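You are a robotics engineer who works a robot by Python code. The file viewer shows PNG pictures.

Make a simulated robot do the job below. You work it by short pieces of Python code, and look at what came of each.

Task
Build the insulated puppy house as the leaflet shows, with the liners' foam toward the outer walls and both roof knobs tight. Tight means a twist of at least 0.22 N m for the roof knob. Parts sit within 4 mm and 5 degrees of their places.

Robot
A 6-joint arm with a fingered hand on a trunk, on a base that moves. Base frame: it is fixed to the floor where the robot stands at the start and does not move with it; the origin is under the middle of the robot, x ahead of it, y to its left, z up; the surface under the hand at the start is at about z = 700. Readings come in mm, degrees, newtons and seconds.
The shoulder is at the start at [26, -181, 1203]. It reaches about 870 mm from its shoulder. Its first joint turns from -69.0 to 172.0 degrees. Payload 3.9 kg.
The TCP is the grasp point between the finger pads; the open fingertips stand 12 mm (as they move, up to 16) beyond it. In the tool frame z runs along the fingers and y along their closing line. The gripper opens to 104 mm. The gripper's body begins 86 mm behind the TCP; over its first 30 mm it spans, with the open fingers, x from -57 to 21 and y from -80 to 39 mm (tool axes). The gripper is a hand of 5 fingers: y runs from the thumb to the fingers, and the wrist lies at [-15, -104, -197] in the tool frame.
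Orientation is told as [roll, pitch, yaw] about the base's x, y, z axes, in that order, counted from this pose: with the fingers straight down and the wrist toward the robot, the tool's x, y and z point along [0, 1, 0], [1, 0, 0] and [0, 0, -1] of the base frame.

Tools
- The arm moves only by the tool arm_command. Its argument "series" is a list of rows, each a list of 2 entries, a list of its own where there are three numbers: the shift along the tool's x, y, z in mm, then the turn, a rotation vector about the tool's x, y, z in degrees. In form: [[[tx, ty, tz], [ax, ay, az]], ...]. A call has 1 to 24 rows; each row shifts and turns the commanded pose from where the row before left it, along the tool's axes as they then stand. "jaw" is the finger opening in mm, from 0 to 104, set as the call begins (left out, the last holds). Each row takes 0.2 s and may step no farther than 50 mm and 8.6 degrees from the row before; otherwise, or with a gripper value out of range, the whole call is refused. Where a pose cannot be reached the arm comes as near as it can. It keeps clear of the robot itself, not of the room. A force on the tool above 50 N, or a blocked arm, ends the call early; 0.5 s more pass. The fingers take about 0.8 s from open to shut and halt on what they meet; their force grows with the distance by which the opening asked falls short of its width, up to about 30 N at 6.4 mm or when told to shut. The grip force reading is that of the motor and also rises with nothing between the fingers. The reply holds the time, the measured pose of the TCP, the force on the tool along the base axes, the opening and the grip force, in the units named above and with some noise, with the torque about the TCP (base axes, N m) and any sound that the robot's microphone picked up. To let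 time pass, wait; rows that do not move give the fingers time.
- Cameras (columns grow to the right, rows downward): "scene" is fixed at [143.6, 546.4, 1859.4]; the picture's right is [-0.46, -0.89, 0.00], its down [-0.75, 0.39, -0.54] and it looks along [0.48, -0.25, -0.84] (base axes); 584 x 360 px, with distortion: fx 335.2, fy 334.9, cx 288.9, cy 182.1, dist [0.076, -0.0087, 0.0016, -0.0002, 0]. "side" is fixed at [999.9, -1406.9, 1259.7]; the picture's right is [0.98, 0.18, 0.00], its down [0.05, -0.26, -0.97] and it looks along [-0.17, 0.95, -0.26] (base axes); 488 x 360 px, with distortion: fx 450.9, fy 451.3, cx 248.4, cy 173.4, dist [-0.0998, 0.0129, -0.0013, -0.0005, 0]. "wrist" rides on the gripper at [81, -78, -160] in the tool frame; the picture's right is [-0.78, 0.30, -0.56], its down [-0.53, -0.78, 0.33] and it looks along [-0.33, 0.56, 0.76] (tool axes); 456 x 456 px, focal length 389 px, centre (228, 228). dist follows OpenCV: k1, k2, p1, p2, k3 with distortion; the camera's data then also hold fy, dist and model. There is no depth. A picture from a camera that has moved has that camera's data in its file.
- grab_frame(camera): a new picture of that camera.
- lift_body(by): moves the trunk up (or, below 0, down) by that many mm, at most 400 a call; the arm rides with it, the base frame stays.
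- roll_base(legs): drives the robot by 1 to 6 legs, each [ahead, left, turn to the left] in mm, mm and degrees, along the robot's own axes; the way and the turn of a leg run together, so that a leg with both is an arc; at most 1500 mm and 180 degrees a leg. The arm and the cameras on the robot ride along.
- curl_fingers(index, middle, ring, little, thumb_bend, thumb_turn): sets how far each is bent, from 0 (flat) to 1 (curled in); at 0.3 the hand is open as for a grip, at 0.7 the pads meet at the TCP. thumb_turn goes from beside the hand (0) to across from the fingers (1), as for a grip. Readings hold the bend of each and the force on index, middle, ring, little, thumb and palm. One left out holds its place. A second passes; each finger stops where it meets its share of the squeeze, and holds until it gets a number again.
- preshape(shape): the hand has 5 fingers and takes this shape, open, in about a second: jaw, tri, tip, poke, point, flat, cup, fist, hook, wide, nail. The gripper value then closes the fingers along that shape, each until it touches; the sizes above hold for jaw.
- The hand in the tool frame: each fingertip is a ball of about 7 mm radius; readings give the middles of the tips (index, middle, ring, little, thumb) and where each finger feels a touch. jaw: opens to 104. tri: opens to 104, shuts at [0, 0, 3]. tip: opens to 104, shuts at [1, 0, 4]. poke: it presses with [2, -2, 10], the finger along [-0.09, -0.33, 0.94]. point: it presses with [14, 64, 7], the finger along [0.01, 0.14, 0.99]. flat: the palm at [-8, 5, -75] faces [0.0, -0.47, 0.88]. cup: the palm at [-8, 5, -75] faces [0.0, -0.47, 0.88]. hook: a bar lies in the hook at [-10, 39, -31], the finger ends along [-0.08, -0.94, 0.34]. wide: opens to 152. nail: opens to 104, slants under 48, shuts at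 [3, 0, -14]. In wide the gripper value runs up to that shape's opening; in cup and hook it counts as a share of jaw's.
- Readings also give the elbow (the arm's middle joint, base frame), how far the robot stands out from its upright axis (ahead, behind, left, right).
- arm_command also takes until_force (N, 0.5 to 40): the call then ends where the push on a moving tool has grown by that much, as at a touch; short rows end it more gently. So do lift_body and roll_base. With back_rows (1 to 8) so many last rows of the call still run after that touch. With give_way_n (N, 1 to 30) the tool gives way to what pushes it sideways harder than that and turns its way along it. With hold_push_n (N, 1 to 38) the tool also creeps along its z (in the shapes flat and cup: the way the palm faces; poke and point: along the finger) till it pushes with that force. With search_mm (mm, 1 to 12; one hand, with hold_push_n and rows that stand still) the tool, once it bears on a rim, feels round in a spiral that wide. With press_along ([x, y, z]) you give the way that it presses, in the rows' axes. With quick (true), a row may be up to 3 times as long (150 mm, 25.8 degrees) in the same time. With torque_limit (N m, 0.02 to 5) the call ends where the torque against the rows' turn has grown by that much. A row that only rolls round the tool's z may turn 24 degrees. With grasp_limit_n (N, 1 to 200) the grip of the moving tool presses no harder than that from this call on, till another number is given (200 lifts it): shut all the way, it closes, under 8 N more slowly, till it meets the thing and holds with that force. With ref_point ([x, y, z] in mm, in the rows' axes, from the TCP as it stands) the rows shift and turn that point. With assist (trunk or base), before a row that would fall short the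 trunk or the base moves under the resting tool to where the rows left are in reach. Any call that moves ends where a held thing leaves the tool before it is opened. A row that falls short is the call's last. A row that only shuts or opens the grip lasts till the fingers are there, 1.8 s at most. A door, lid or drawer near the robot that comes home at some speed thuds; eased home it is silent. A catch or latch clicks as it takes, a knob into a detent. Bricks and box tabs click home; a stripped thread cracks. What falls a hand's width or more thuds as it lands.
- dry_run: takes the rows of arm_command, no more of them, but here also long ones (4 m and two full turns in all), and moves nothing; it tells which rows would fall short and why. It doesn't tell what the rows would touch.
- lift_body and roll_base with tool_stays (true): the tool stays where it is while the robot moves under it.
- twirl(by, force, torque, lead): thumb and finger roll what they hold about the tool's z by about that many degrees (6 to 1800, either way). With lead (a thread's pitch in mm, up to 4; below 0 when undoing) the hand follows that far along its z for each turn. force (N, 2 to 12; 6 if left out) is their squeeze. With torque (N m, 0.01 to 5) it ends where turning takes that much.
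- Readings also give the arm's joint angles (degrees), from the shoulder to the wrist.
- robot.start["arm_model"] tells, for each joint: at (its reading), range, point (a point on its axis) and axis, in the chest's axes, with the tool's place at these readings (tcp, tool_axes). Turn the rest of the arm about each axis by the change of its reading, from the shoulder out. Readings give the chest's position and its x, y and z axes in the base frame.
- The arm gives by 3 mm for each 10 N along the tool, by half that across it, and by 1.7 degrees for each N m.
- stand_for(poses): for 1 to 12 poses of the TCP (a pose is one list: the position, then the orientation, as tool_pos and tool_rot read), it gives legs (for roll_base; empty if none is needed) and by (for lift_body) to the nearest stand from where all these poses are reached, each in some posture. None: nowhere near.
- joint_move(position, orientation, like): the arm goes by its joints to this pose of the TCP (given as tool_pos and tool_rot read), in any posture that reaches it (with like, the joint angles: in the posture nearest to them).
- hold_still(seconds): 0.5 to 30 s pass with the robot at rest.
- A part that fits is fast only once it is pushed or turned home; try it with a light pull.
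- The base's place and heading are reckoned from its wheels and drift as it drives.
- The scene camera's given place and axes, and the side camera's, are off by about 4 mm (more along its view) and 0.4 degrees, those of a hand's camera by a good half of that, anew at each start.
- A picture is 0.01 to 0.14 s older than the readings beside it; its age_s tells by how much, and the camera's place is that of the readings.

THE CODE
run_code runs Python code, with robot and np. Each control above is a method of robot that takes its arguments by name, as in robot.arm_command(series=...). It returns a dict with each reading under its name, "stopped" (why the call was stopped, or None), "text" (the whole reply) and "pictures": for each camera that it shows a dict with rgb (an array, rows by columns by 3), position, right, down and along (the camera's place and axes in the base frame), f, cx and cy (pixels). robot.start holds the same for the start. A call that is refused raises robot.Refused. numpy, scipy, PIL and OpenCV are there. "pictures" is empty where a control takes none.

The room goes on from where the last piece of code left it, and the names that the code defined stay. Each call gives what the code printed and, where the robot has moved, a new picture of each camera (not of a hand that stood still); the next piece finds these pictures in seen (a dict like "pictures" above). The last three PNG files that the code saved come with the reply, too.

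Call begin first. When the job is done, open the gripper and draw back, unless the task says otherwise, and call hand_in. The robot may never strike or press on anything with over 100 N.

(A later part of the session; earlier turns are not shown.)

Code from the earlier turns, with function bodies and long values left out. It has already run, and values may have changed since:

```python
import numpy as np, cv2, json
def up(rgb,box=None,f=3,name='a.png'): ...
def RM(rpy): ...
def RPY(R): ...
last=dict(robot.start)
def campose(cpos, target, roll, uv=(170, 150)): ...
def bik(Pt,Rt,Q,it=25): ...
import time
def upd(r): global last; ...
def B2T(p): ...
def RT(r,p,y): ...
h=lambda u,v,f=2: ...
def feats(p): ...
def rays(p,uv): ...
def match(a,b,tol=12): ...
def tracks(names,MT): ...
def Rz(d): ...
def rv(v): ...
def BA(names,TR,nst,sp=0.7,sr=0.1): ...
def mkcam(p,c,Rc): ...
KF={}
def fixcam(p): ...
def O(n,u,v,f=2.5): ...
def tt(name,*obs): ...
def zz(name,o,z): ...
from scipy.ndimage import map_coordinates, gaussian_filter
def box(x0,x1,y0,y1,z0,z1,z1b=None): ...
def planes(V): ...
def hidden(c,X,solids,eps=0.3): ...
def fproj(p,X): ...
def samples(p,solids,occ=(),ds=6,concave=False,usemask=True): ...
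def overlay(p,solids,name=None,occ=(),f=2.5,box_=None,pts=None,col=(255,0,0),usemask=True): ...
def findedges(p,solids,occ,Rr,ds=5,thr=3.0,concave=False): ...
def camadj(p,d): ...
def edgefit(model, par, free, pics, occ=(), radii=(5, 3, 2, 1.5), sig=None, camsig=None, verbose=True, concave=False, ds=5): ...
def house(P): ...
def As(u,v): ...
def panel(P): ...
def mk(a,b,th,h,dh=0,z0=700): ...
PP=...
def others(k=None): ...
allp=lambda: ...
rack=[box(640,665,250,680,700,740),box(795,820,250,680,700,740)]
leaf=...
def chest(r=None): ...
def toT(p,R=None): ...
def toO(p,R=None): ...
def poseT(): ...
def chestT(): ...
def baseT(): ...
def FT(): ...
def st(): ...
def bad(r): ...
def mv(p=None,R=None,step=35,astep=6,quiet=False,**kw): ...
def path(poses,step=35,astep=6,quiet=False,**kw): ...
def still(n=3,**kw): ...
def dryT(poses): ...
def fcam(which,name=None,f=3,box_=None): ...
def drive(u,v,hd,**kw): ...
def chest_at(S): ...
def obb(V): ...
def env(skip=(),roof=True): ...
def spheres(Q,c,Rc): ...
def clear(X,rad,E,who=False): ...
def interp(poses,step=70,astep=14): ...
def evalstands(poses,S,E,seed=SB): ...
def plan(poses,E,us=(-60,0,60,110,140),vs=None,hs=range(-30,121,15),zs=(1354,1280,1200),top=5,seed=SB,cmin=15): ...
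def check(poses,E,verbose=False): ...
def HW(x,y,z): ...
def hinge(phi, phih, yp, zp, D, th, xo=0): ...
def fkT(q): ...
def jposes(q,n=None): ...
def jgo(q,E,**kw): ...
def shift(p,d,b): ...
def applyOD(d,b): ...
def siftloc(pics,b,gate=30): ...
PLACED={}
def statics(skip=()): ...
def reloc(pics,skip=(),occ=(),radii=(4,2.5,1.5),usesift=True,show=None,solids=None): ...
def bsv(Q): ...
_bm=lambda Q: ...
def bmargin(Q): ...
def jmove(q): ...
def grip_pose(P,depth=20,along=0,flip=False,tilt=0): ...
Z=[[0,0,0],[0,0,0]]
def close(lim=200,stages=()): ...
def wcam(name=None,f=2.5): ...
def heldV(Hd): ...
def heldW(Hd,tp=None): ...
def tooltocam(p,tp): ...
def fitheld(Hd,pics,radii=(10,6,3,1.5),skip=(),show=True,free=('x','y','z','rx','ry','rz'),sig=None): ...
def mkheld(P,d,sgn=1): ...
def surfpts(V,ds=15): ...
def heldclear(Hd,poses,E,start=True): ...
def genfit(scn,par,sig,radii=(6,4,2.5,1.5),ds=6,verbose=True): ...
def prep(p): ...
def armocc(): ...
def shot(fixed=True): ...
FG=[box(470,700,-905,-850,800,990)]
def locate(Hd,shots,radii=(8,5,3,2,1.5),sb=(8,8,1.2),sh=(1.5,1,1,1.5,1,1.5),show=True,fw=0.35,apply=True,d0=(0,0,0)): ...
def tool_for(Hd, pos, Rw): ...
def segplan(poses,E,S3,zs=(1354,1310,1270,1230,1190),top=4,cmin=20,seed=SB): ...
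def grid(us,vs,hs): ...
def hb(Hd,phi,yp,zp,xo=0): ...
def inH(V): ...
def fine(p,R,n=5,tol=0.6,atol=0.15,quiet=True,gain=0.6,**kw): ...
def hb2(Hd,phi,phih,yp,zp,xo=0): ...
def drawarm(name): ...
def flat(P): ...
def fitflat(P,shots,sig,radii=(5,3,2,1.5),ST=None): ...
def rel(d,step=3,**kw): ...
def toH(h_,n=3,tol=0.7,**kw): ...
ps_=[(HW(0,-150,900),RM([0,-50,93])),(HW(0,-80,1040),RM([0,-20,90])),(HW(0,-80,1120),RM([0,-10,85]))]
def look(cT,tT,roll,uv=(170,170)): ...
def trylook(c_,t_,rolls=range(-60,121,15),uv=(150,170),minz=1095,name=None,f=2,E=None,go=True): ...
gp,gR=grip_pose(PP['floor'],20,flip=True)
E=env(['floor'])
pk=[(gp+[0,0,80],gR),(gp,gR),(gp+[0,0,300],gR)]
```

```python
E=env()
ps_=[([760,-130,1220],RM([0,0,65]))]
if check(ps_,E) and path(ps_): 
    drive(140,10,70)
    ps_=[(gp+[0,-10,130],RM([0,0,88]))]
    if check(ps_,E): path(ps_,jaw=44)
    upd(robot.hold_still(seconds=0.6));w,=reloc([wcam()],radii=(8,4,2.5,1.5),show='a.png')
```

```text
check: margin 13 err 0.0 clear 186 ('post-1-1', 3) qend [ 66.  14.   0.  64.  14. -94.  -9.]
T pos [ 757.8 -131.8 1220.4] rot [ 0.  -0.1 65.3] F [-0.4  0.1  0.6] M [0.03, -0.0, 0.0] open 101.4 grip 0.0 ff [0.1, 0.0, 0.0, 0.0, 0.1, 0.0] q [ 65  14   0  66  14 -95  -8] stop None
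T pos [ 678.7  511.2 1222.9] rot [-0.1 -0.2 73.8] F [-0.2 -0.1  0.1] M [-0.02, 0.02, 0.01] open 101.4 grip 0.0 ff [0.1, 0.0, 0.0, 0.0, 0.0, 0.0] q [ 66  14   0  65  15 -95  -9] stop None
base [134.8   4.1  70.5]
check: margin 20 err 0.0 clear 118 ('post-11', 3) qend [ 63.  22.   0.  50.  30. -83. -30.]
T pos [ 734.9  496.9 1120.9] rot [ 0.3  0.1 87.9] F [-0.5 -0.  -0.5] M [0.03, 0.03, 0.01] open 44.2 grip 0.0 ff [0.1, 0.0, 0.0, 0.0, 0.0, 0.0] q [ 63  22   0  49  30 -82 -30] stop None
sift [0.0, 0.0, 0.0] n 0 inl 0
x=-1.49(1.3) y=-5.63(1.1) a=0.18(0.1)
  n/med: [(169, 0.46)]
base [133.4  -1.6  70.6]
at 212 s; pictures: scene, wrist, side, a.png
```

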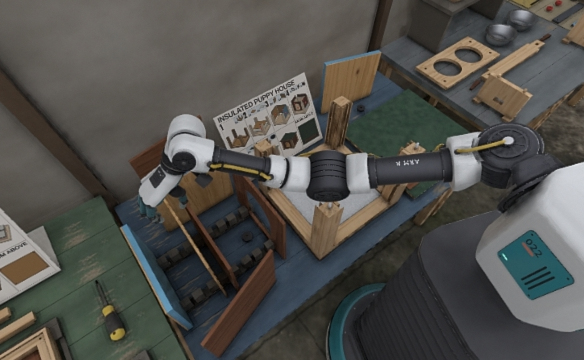

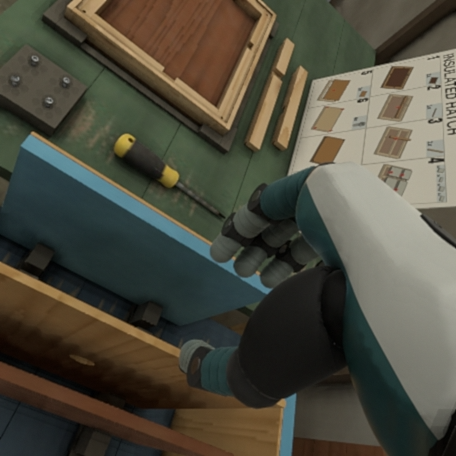

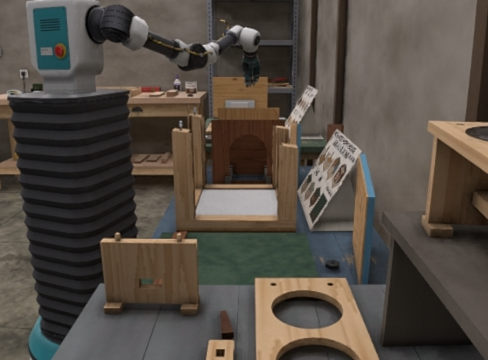

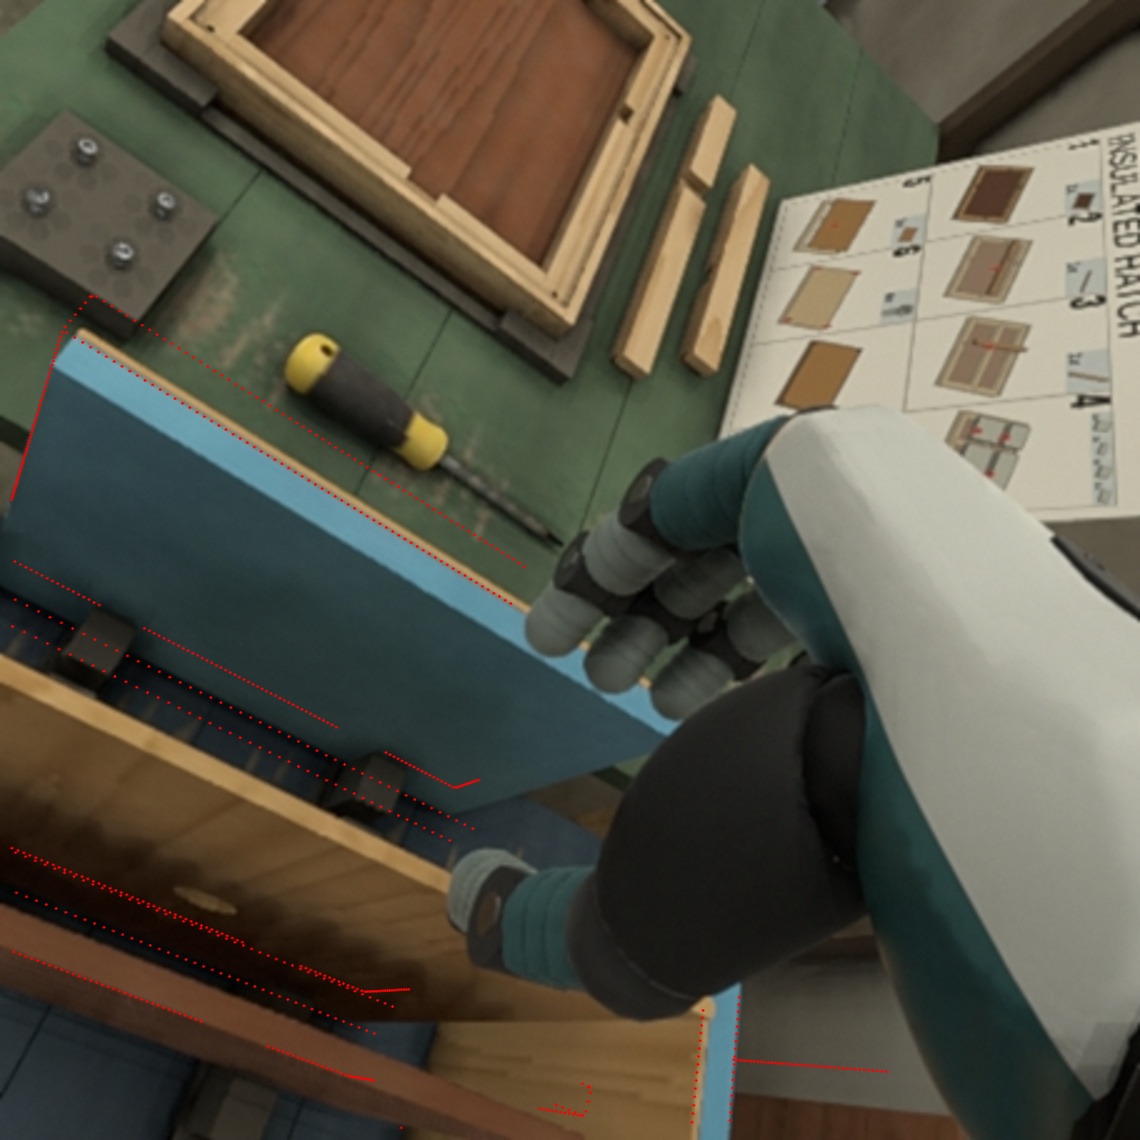

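```python
def coarse(pics,solids=None,occ=(),rng_=36,step=3,angs=(-1.5,0,1.5)):
    sol=solids or statics();b=baseT();b3=np.r_[b[:2],0];D=[]
    for p in pics:
        prep(p);I,Tt,X,uv=samples(p,sol,rack+leaf+list(occ),8);S=np.array(sol)
        if len(I)==0: continue
        dX=S[I[:,0],I[:,2]]-S[I[:,0],I[:,1]];dX/=np.linalg.norm(dX,axis=1,keepdims=True)
        tg=fproj(p,X+dX)-uv;ln=np.linalg.norm(tg,axis=1);tg/=ln[:,None]+1e-9;w=np.minimum(ln,1.5)
        w=w*np.where(np.abs(S[I[:,0],0]-S[I[:,0],2])[:,:2].max(1)<15,0.15,1)
        g=gaussian_filter(p['g'],(1.0,1.0,0));gy,gx=np.gradient(g,axis=(0,1));D.append((p,X,np.c_[-tg[:,1],tg[:,0]],w,gx,gy))
    def score(d):
        s=0
        for p,X,nr,w,gx,gy in D:
            uv=np.round(fproj(p,(X-b3-[d[0],d[1],0])@Rz(d[2])+b3)).astype(int);ok=((uv>=0)&(uv<456)).all(1);u,v=uv[ok].T;m=p['mask'][v,u]>0
            gn=np.linalg.norm(gx[v,u]*nr[ok,:1]+gy[v,u]*nr[ok,1:],axis=1);gt=np.linalg.norm(gx[v,u]*nr[ok,1:]-gy[v,u]*nr[ok,:1],axis=1)
            s+=(np.sqrt(np.clip(gn-2*gt,0,25))*w[ok]*m).sum()
        return s
    pc=np.mean([p['position'] for p in pics],0)-b3;res=[]
    for a in angs:
        off=(pc-Rz(a)@pc)[:2]
        for x in np.arange(-rng_,rng_+1,step):
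            for y in np.arange(-rng_,rng_+1,step): d=np.array([x+off[0],y+off[1],a]);res.append((score(d),d))
    res.sort(key=lambda r:-r[0]);print('coarse',[(round(s),np.round(d,1).tolist()) for s,d in res[:2]],'median',round(res[len(res)//2][0]))
    d=res[0][1];applyOD(d,b);out=[]
    for p in pics:
        q=shift(p,d,b);q['tool']=(Rz(d[2])@(p['tool'][0]-b3)+b3+np.r_[d[:2],0],Rz(d[2])@p['tool'][1]);out.append(q)
    return out
t=time.time();w,=coarse([wcam()]);print(time.time()-t)
w,=reloc([w],usesift=False,show='a.png')
```

```text
coarse [(749, [-3.0, 15.0, 0.0]), (747, [-6.0, 15.0, 0.0])] median 171
1.127676010131836
x=2.79(1.0) y=-5.82(0.9) a=0.36(0.1)
  n/med: [(244, 0.18)]
base [133.2   7.6  71. ]
at 212 s; pictures: a.png
```

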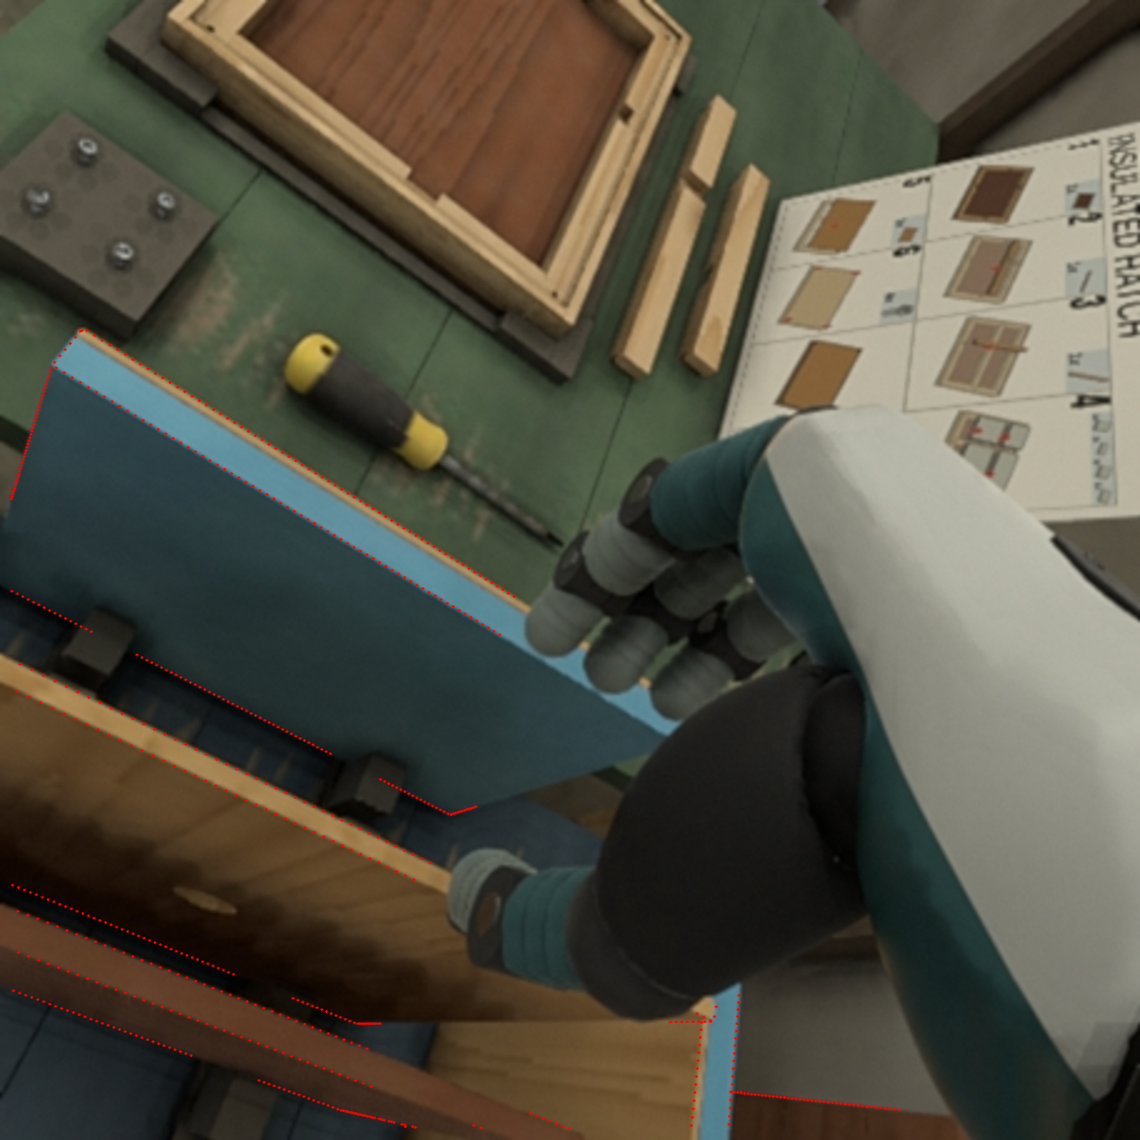

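```python
def grasp_tool(P,depth,along=0,flip=False,rz=3.2,y=2.0):
    p,R=grip_pose(P,depth,along,flip);R=R@rv([0,0,-rz]);return p-R@np.array([0,y,0]),R
gp,gR=grasp_tool(PP['floor'],22,flip=True)
E=env(['floor']);ps_=[(gp+[0,0,50],gR),(gp,gR)]
if check(ps_,E):
    mv(*ps_[0],quiet=True);w,=reloc([wcam()],usesift=False);mv(gp,gR,step=10,until_force=4);fine(gp,gR,n=3,tol=1,atol=.4)
    close(200,(24,14))
    HD=mkheld(dict(L=280,th=6,h=300,dh=0),22);HD.update(rz=3,y=2)
    FLOOR=PP.pop('floor')
    rel([0,0,12],until_force=10)
    HD=fitheld(HD,[wcam()],radii=(12,8,4,2,1.5));print(heldW(HD))
```

```text
check: margin -3 err 0.9 clear 92 ('backwall', 14) qend [ 67.  21.   0.  19.  35. -62. -50.]
at 212 s; pictures: none, as the robot has not moved
```

```python
upd(robot.lift_body(by=-45));st()
if check(ps_,E):
    mv(*ps_[0],quiet=True);upd(robot.hold_still(seconds=0.5));w,=reloc([wcam()],usesift=False);mv(gp,gR,step=10,until_force=4);fine(gp,gR,n=3,tol=1,atol=.4)
    close(200,(24,14))
    HD=mkheld(dict(L=280,th=6,h=300,dh=0),22);HD.update(rz=3,y=2)
    FLOOR=PP.pop('floor')
    rel([0,0,12],until_force=10)
    HD=fitheld(HD,[wcam()],radii=(12,8,4,2,1.5));print(heldW(HD))
```

```text
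T pos [ 729.5  506.6 1078.9] rot [ 0.2  0.1 88.4] F [ 0.2 -0.5  0. ] M [0.01, -0.0, 0.03] open 44.2 grip 0.1 ff [0.1, 0.1, 0.0, 0.0, 0.0, 0.1] q [ 63  22   0  50  30 -82 -30] stop None
check: margin 26 err 0.0 clear 70 ('post-11', 3) qend [ 62.  22.   0.  37.  34. -72. -42.]
x=0.20(1.1) y=0.63(0.9) a=0.04(0.1)
  n/med: [(168, 0.16)]
base [133.4   8.2  71. ]
T pos [730.7 503.6 990.6] rot [ 0.   0.1 93.6] F [-0.3  0.4  0.8] M [0.01, 0.04, 0.04] open 44.2 grip 0.1 ff [0.0, 0.0, 0.0, 0.0, 0.1, 0.0] q [ 61  22   0  38  35 -72 -42] stop None
T pos [732.8 502.6 990.7] rot [ 0.3 -0.2 94. ] F [ 0.8  0.4 -0.2] M [0.0, 0.02, 0.19] open 0.0 grip 29.8 ff [15.0, 7.2, 5.2, 2.2, 30.0, 0.0] q [ 61  22   0  38  36 -72 -42] stop None
   | mean force: [0.68, -0.21, 0.16]
   | touch: [[5.0, 1.5, 3.5], [-10.7, 0.9, 2.4], [-27.1, -0.5, 0.4], [-41.6, -1.2, -13.0], [-0.2, -4.4, 2.9]]
[[5.4, 6.6, 4.4], [-10.7, 6.3, 2.6], [-28.1, 4.3, 0.7], [-42.8, 2.9, -12.2], [0.1, -9.3, 2.9]]
H [  38.4  526.  1003.2] rot [ 0.4 -0.1 93.9] F [-0.1  0.  -3.3] M [0.05, 0.01, 0.25] op 0.0 ff [14.4, 6.7, 5.2, 2.6, 29.0, 0.1] 
x=-0.03(2.7) y=0.92(0.7) z=0.81(1.2) rx=1.19(0.3) ry=-0.52(0.8) rz=3.90(0.5)
  n/med: [(105, 0.12)]
[[ 874.3  495.1  724.9]
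 [ 594.3  494.9  724.1]
 [ 594.3  500.9  724. ]
 [ 874.3  501.1  724.8]
 [ 873.6  500.9 1024.8]
 [ 593.6  500.7 1024.1]
 [ 593.5  506.7 1024. ]
 [ 873.5  506.9 1024.7]]
at 226 s; pictures: scene, wrist, side, a.png
```

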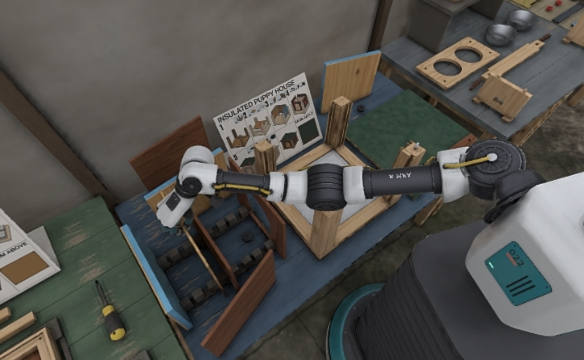

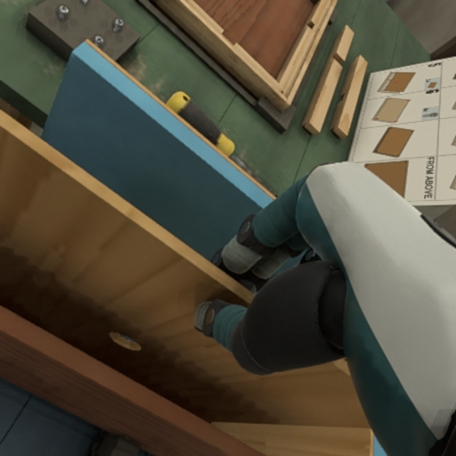

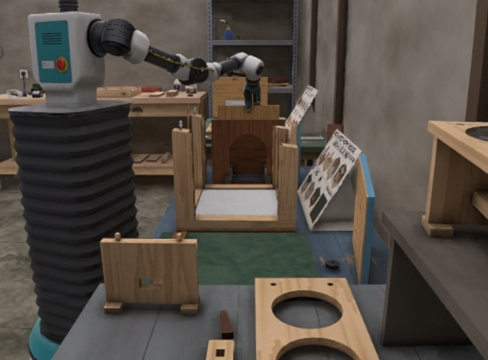

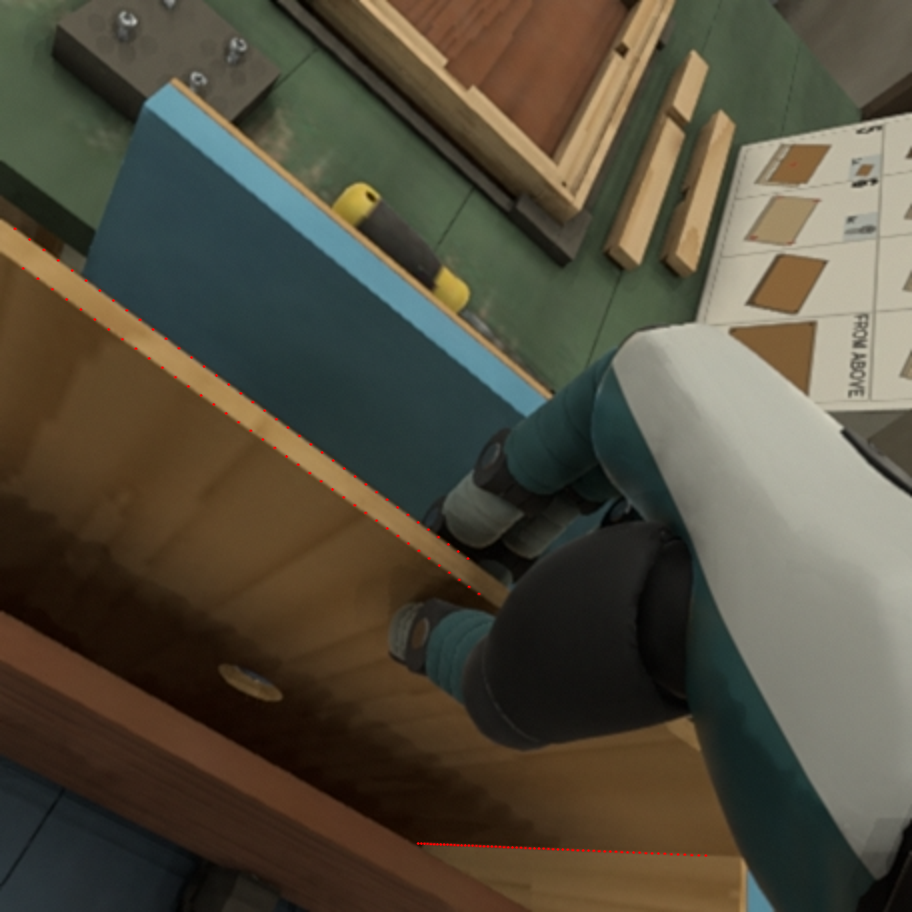

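```python
p,R=poseT();mv(p,Rz(3)@R,astep=1.5);rel([0,0,40],step=6,until_force=5)
HD=fitheld(HD,[wcam()],radii=(12,8,4,2,1.5),sig=dict(x=1.5,y=2,z=1.5,rx=2,ry=1,rz=4));print(heldW(HD)[:4])
E=env()
upd(robot.lift_body(by=45,until_force=6));st()
p,R=poseT();ps_=[([p[0],p[1]+3,1298],R)];heldclear(HD,ps_,E)
if check(ps_,E): path(ps_,step=15,until_force=6)
print(heldW(HD)[:4])
```

```text
T pos [ 732.5  503.7 1002. ] rot [ 0.3 -0.1 96.4] F [-0.7 -0.1 -2.1] M [-0.01, 0.04, 0.09] open 0.0 grip 30.5 ff [15.9, 6.0, 4.4, 0.9, 27.2, 0.1] q [ 64  22   0  35  36 -74 -45] stop None
   | touch: [[5.8, 3.4, 3.9], [-10.1, 1.5, 2.8], [-27.7, -0.7, -0.2], [-42.2, -3.0, -13.2], [0.0, -4.4, 2.9]]
H [  36.9  525.9 1041.9] rot [ 0.1 -0.1 96.5] F [ 0.2 -0.  -2.9] M [0.0, 0.02, -0.02] op 0.0 ff [17.7, 5.3, 3.9, 0.0, 26.8, 0.1] 
x=-0.19(1.5) y=1.12(0.8) z=0.55(1.3) rx=2.86(0.8) ry=-0.78(0.9) rz=6.82(0.6)
  n/med: [(38, 0.6)]
[[876.1 486.6 765.9]
 [596.2 487.9 761.8]
 [596.2 493.9 761.5]
 [876.2 492.6 765.6]]
T pos [ 731.3  504.1 1086.9] rot [ 0.1 -0.1 96.5] F [-0.5 -0.1 -2.7] M [0.03, 0.03, -0.01] open 0.0 grip 29.9 ff [17.6, 5.1, 4.9, 0.0, 27.4, 0.0] q [ 65  23   0  40  35 -79 -42] stop None
   | touch: [[7.4, 3.2, 4.4], [-9.8, -0.3, 3.3], [-26.8, -2.6, -0.9], -, [0.1, -4.2, 2.6]]
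held clear [('backwall', 23), ('linA', 52), ('wall1', 85), ('table', 106)]
check: margin -2 err 3.9 clear 137 ('post-11', 3) qend [ 97.  21.   0.  18.  24. -87. -42.]
[[875.3 488.4 810.9]
 [595.4 489.7 806.8]
 [595.4 495.7 806.5]
 [875.4 494.4 810.6]]
at 232 s; pictures: scene, wrist, side, a.png
```

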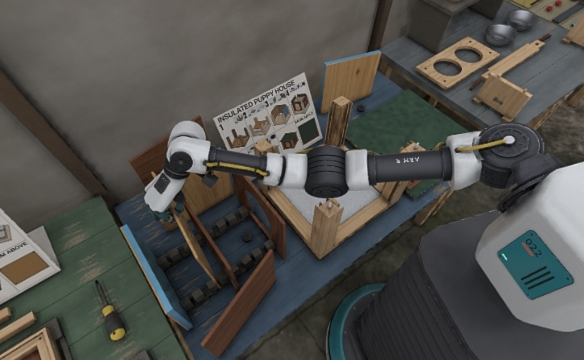

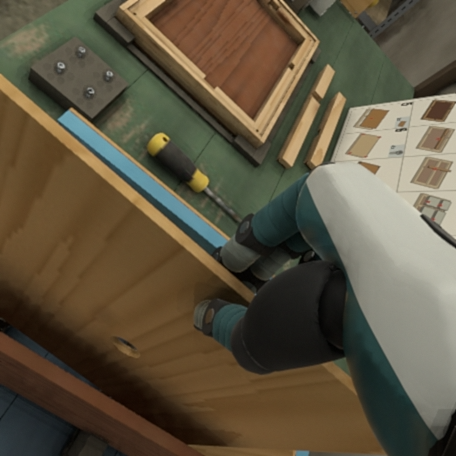

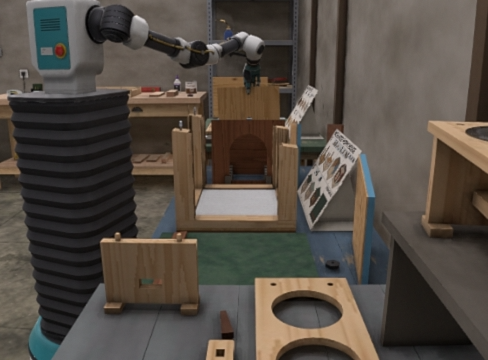

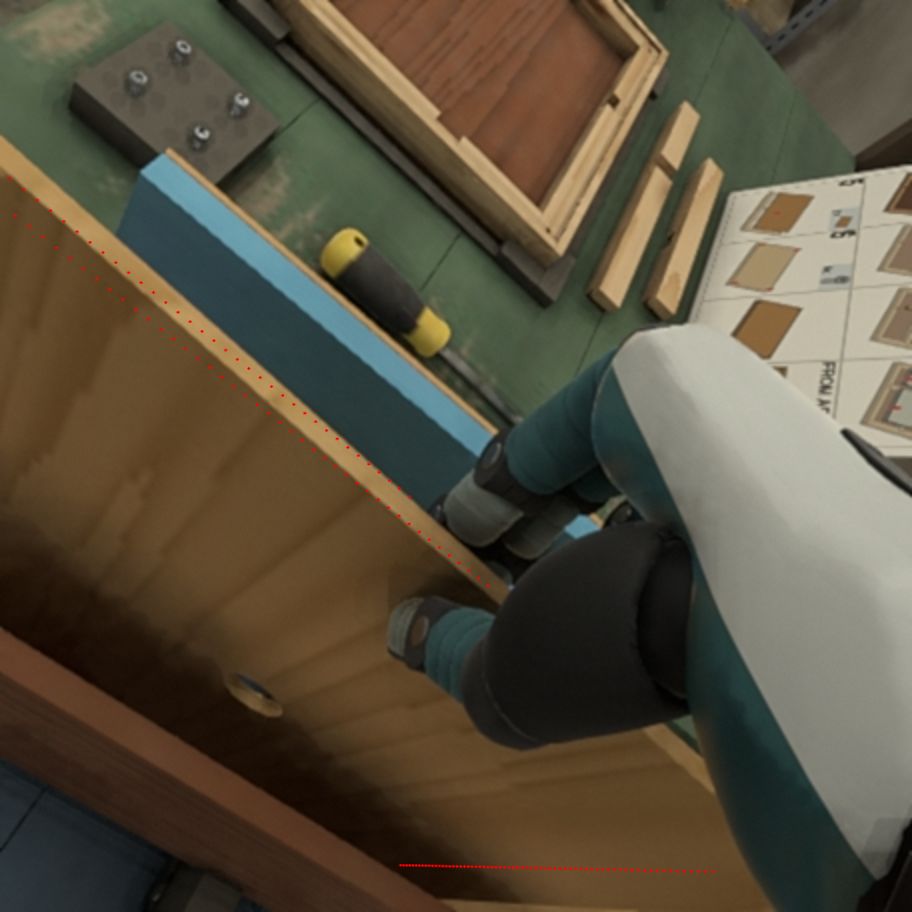

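```python
def edgescore(p,V,occ,ds=6):
    if 'gx' not in p:
        g=gaussian_filter(prep(p)['g'],(1.3,1.3,0));p['gy'],p['gx']=np.gradient(g,axis=(0,1))
    I,Tt,X,uv=samples(p,[V],occ,ds,concave=True)
    if len(I)==0: return lambda V:0
    def sc_(V):
        X=V[I[:,1]]*(1-Tt)+V[I[:,2]]*Tt;dX=V[I[:,2]]-V[I[:,1]];dX/=np.linalg.norm(dX,axis=1,keepdims=True);uv=fproj(p,X);tg=fproj(p,X+dX)-uv;ln=np.linalg.norm(tg,axis=1);tg/=ln[:,None]+1e-9
        uv=np.round(uv).astype(int);H_,W_=p['rgb'].shape[:2];ok=(uv[:,0]>=0)&(uv[:,0]<W_)&(uv[:,1]>=0)&(uv[:,1]<H_);u,v=uv[ok].T;tg=tg[ok];gx,gy=p['gx'][v,u],p['gy'][v,u]
        gn=np.linalg.norm(-gx*tg[:,1:]+gy*tg[:,:1],axis=1);gt=np.linalg.norm(gx*tg[:,:1]+gy*tg[:,1:],axis=1)
        m=p['mask'][v,u]>0 if 'mask' in p else 1
        return (np.sqrt(np.clip(gn-3*gt,0,25))*np.minimum(ln[ok],2)*m).sum()
    return sc_
def coarseheld(Hd,s,rg=dict(rz=6,rx=5,ry=3,y=2)):
    p,R=s['tp'];ST=statics()+leaf;W=lambda q:heldV(q)@R.T+p
    fs=[edgescore(s['w'],W(Hd),ST)]+([edgescore(s['sc'],W(Hd),ST+s['arm']),edgescore(s['sd'],W(Hd),ST+s['arm']+FG)] if 'sc' in s else [])
    f=lambda q:sum(fn(W(q)) for fn in fs);q=dict(Hd)
    for it in range(2):
        for a,b in (('rz','y'),('rx','ry')):
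            c_=[(f({**q,a:x,b:y}),x,y) for x in Hd[a]+np.arange(-rg[a],rg[a]+.01,0.5) for y in Hd[b]+np.arange(-rg[b],rg[b]+.01,1 if b=='y' else 0.5)]
            _,q[a],q[b]=max(c_)
    print('coarse held',{k:round(q[k],1) for k in rg});return q
s=shot();HD=coarseheld(HD,s);HD=locate(HD,[s],sb=(1,1,.1),radii=(4,2.5,1.5));print(heldW(HD)[:4])
```

```text
coarse held {'rz': np.float64(10.3), 'rx': np.float64(2.9), 'ry': np.float64(-1.8), 'y': np.float64(-0.9)}
bx=-0.18(0.6) by=0.82(0.6) ba=0.02(0.0) x=-0.04(0.9) y=-0.14(0.3) z=1.30(0.5) rx=2.76(0.1) ry=-2.00(0.1) rz=10.63(0.1)
  n/med: [(232, 0.12), (184, 0.26), (143, 0.55)]
base [133.2   9.   71.1]
[[879.8 479.4 813.4]
 [600.7 499.  803. ]
 [601.1 505.  802.7]
 [880.3 485.4 813.1]]
at 232 s; pictures: a.png
```

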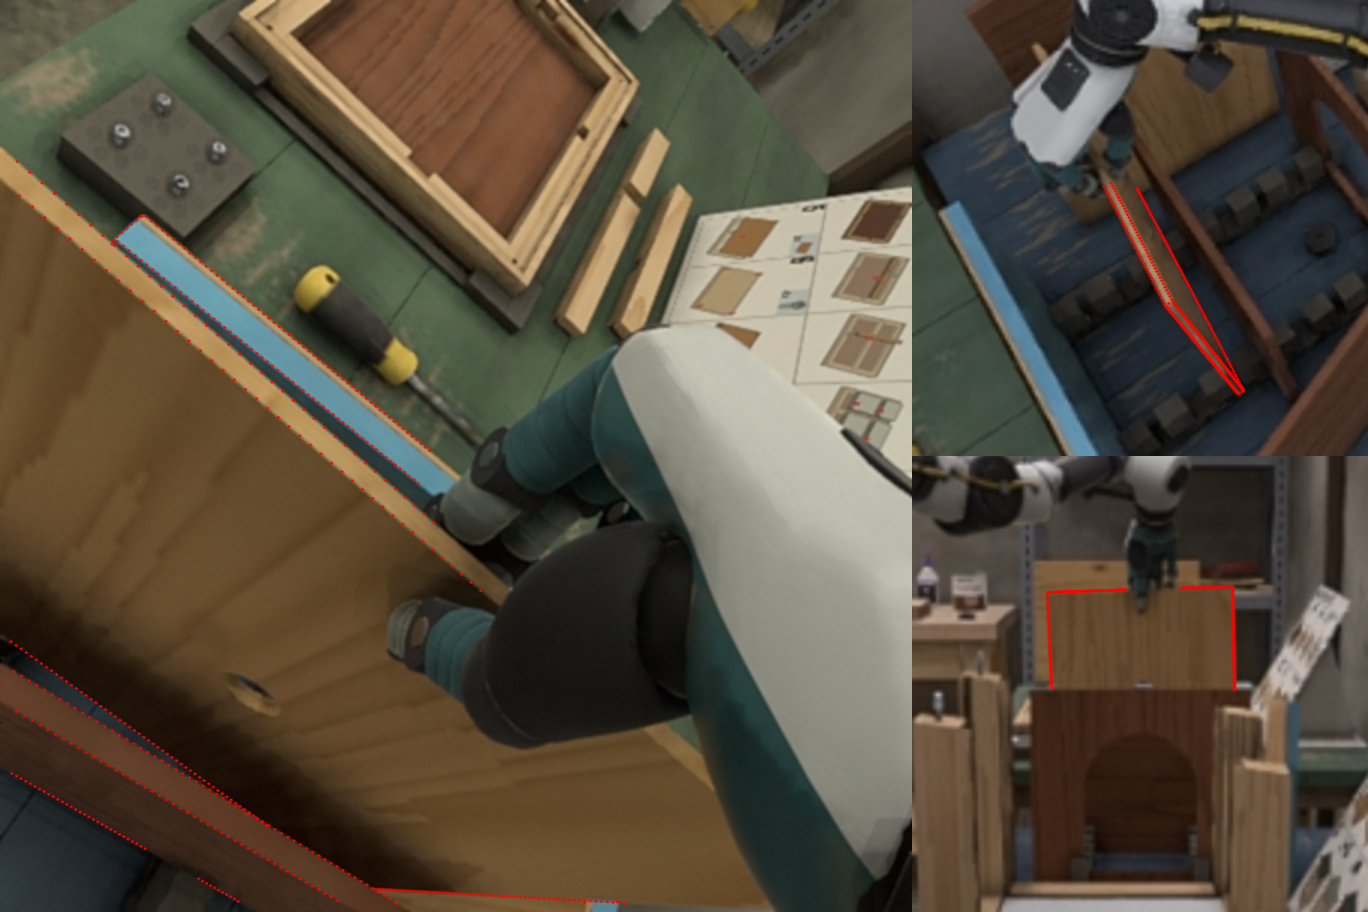

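```python
p,R=poseT()
ps_=[([p[0],p[1]+6,1150],R),([p[0],p[1]+4,1250],R),([p[0]-5,400,1300],R)];heldclear(HD,ps_,E)
if check(ps_,E): path(ps_,step=15,until_force=6)
print(heldW(HD)[:4])
seq=[tool_for(HD,HW(0,-40,1290),RM([0,0,86])),tool_for(HD,HW(0,-20,1150),RM([0,0,90])),hb(HD,12,90,750),hb(HD,45,148,742),hb2(HD,82,58,150,741)]
segplan(seq,env(),grid((100,130,160),range(-660,-300,40),range(45,100,7)),top=2)
```

```text
held clear [('backwall', 14), ('linA', 47), ('wall1', 70), ('table', 102)]
check: margin 2 err 0.0 clear 137 ('post-11', 3) qend [  69.   34.    0.   73.   46. -113.  -25.]
T pos [ 724.4  397.9 1301.8] rot [ 0.1 -0.2 96.6] F [-0.1  0.  -3.3] M [0.04, 0.04, 0.01] open 0.0 grip 30.3 ff [17.1, 5.4, 3.2, 0.5, 26.2, 0.0] q [  69   34    0   74   46 -113  -24] stop None
   | touch: [[6.4, 3.2, 4.0], [-10.6, 1.5, 2.8], [-27.6, -2.0, -0.8], [-40.9, -3.7, -13.3], [-1.4, -3.9, 3.1]]
[[ 873.2  372.7 1028.2]
 [ 594.1  392.3 1017.9]
 [ 594.5  398.3 1017.6]
 [ 873.6  378.6 1028. ]]
[ 130. -540.   66.] score 14
    z 1354   15/181   -99/114   -99/100   -99/53  
    z 1310   13/154     5/107     5/46    -99/53  
    z 1270   14/134    19/69     20/46    -99/52  
    z 1230    0/119    17/46     26/46    -99/33  
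    z 1190  -99/254    15/28     30/28     22/31  
[ 160. -540.   59.] score 14
    z 1354   16/186   -99/98    -99/100   -99/53  
    z 1310   15/161    -5/106    -6/46    -99/53  
    z 1270   15/141    18/74     18/46    -99/53  
    z 1230  -11/280    18/50     25/46     13/31  
    z 1190  -99/221    16/31     28/31     33/31
at 244 s; pictures: scene, wrist, side
```

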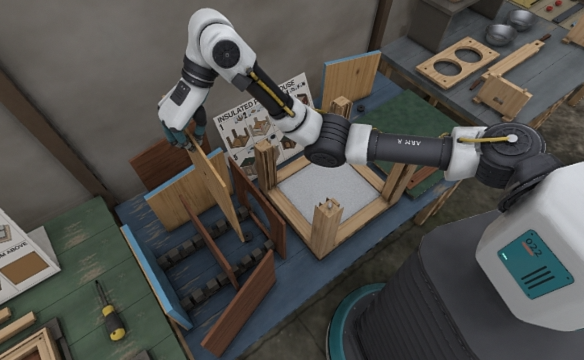

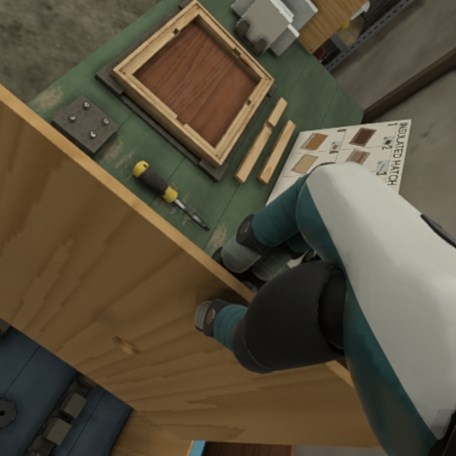

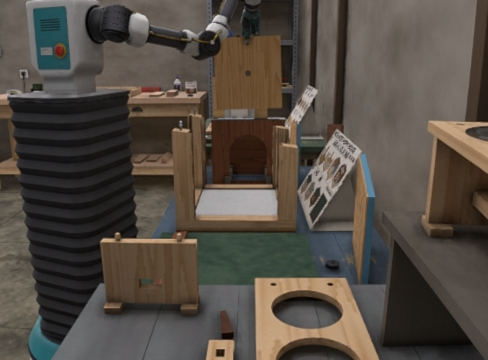

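```python
p,R=poseT();ps_=[(p+[28,10,0],R)]
if check(ps_,E) and path(ps_):
    drive(133,-540,66,until_force=6);still(2)
    E=env();ps_=[tool_for(HD,HW(20,-60,1298),RM([0,0,84]))];heldclear(HD,ps_,E)
    if check(ps_,E): path(ps_);still(3)
    s=shot();s['w'],=coarse([s['w']],occ=[heldW(HD)]);s['tp']=poseT();s['arm']=armocc();HD=locate(HD,[s],sb=(4,4,1))
```

```text
check: margin 2 err 0.0 clear 163 ('post-11', 3) qend [  76.   33.    0.   60.   40. -109.  -32.]
T pos [ 752.5  409.  1303.7] rot [ 0.2 -0.1 96.6] F [ 0.4  0.3 -2.7] M [0.04, -0.02, 0.02] open 0.0 grip 29.4 ff [17.0, 5.4, 3.4, 0.5, 25.9, 0.0] q [  76   33    0   61   41 -109  -32] stop None
   | touch: [[6.2, 2.8, 3.9], [-9.9, 1.3, 3.1], [-27.5, -1.6, -1.3], [-41.1, -3.6, -12.8], [-0.9, -4.1, 3.5]]
T pos [ 789.2 -175.6 1300. ] rot [ 0.4 -0.1 92.1] F [-0.7  0.4 -2.6] M [0.03, 0.04, 0.0] open 0.0 grip 30.2 ff [17.0, 5.0, 0.7, 2.3, 25.0, 0.0] q [  75   32    0   62   41 -110  -31] stop None
   | touch: [[5.6, 3.0, 5.3], [-10.1, 1.6, 3.5], [-27.2, -2.8, -1.6], [-40.9, -3.8, -14.0], [-1.0, -4.5, 2.9]]
base [ 143.  -520.9   66.2]
T pos [ 785.1 -177.6 1302. ] rot [ 0.3 -0.1 92.1] F [ 1.1 -1.  -2.5] M [-0.0, -0.01, -0.05] open 0.0 grip 30.1 ff [17.1, 4.9, 0.8, 2.3, 24.9, 0.1] q [  74   33    0   64   41 -110  -30] stop None
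   | mean force: [-0.22, -0.15, -2.64]
   | touch: [[5.7, 3.0, 5.3], [-9.6, 1.2, 3.3], [-26.7, -2.3, -1.6], [-40.6, -4.2, -13.9], [-1.3, -4.2, 2.6]]
held clear [('post1-1', 39), ('post-1-1', 66), ('leaf', 115), ('linB', 154)]
check: margin 4 err 0.0 clear 214 ('post-1-1', 3) qend [  77.   21.    0.   60.   35. -105.  -27.]
T pos [ 718.1  -81.7 1300.8] rot [ 1.7 -3.1 94.7] F [-0.6  0.4 -2.2] M [-0.02, 0.02, 0.01] open 0.0 grip 29.7 ff [17.3, 4.0, 3.3, 2.0, 26.6, 0.0] q [  77   21    0   60   35 -105  -27] stop None
   | touch: [[8.0, 3.1, 4.8], [-10.0, 0.0, 2.9], [-26.0, -2.2, 0.6], [-42.0, -4.6, -14.1], [0.2, -3.8, 2.7]]
T pos [ 717.7  -81.1 1300.8] rot [ 1.7 -3.1 94.8] F [-0.1 -0.3 -3. ] M [0.04, 0.01, 0.01] open 0.0 grip 29.9 ff [17.4, 4.0, 3.3, 2.0, 26.9, 0.1] q [  77   21    0   60   35 -105  -27] stop None
   | mean force: [-0.05, 0.04, -2.8]
   | touch: [[8.0, 3.1, 5.8], [-9.9, -0.6, 2.6], [-27.4, -2.3, -0.3], [-41.1, -4.5, -14.1], [-0.6, -3.8, 3.0]]
coarse [(782, [0.0, 0.0, 0.0]), (779, [-3.0, 0.0, 0.0])] median 274
bx=-1.06(0.8) by=-2.30(0.8) ba=0.04(0.1) x=-0.66(0.7) y=-0.98(0.3) z=0.62(0.4) rx=3.70(0.1) ry=-2.19(0.2) rz=8.97(0.1)
  n/med: [(786, 0.26), (189, 0.54), (204, 0.3)]
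base [ 141.9 -523.2   66.2]
at 261 s; pictures: scene, wrist, side, a.png
```

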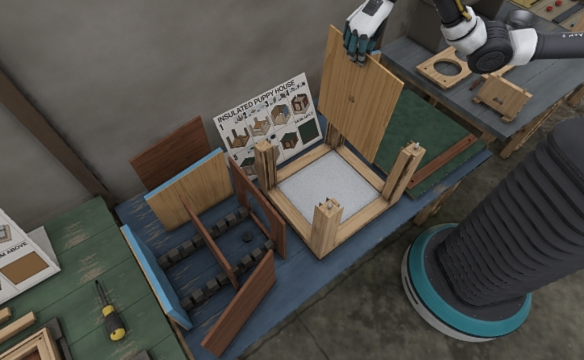

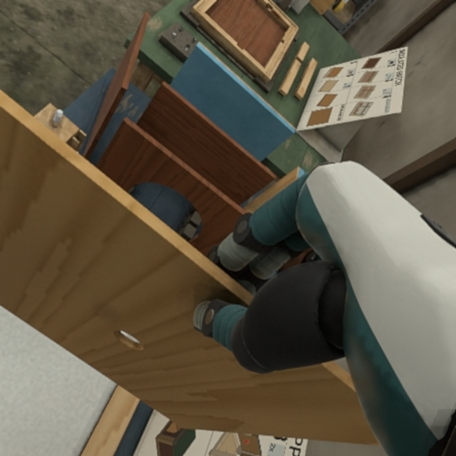

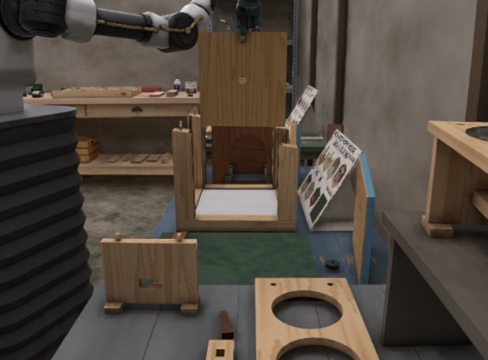

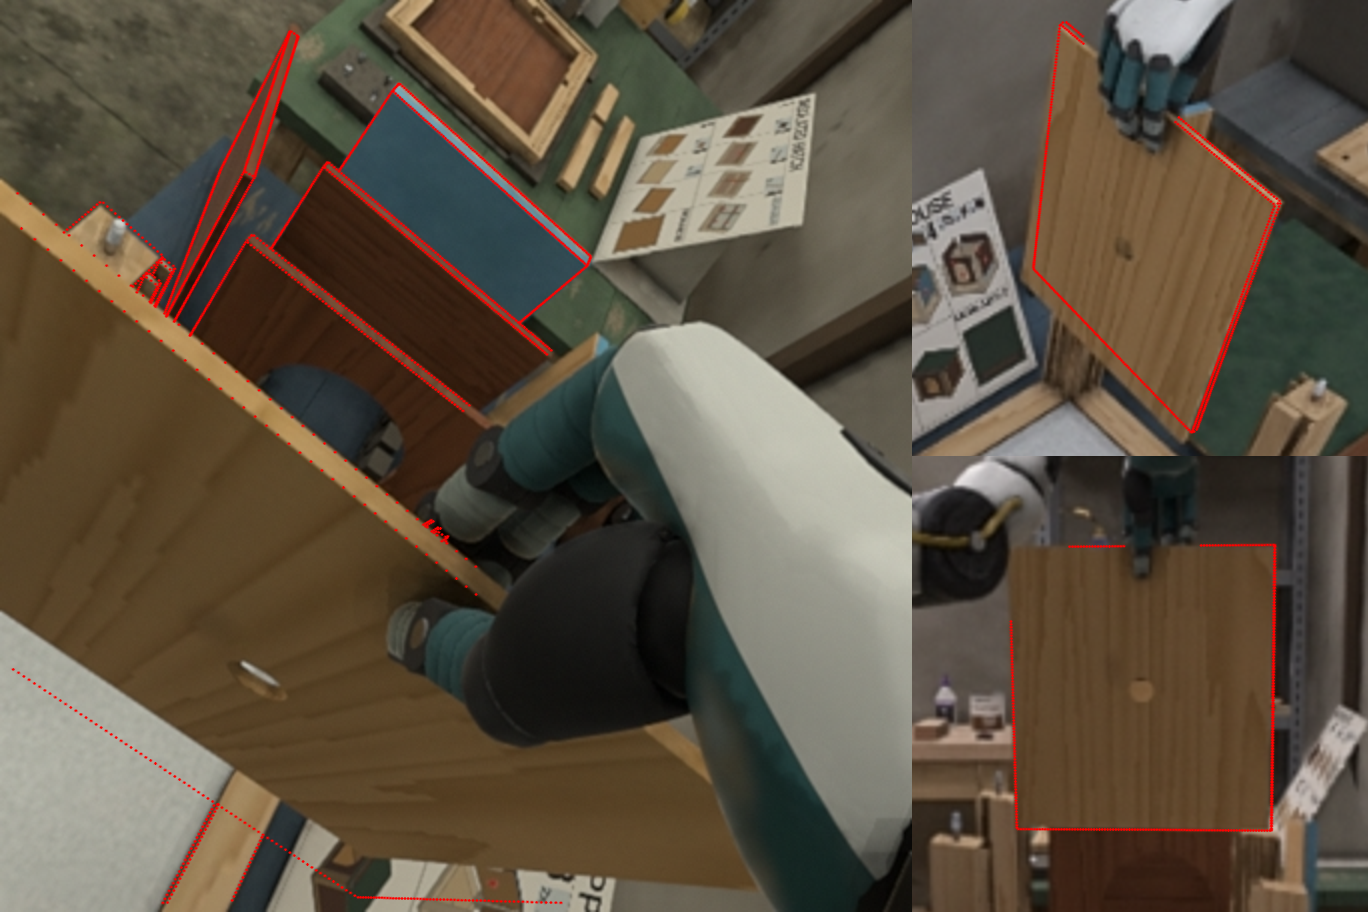

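```python
def measure(Hd,rg=dict(rz=4,rx=6,ry=3,y=2),sb=(1.5,1.5,.2),show=True,fixed=True,sh=(1.0,1,0.8,1.5,1,1.5)):
    s=shot(fixed);Hd=coarseheld(Hd,s,rg);Hd=locate(Hd,[s],sb=sb,radii=(4,2.5,1.5),show=show,sh=sh);print(inH(heldW(Hd))[:4]);return Hd
HD=measure(HD,sb=(4,4,.5))
```

```text
coarse held {'rz': np.float64(8.5), 'rx': np.float64(-0.3), 'ry': np.float64(-1.2), 'y': np.float64(0.0)}
bx=0.25(0.8) by=-0.27(0.8) ba=0.01(0.1) x=0.19(0.6) y=1.33(0.2) z=1.83(0.4) rx=0.16(0.0) ry=-1.84(0.1) rz=8.45(0.1)
  n/med: [(852, 0.23), (249, 0.17), (227, 0.49)]
base [ 142.1 -523.4   66.2]
[[ 157.7  -56.9 1020.5]
 [-121.7  -38.1 1022. ]
 [-121.3  -32.1 1022.2]
 [ 158.1  -50.9 1020.8]]
at 261 s; pictures: a.png
```

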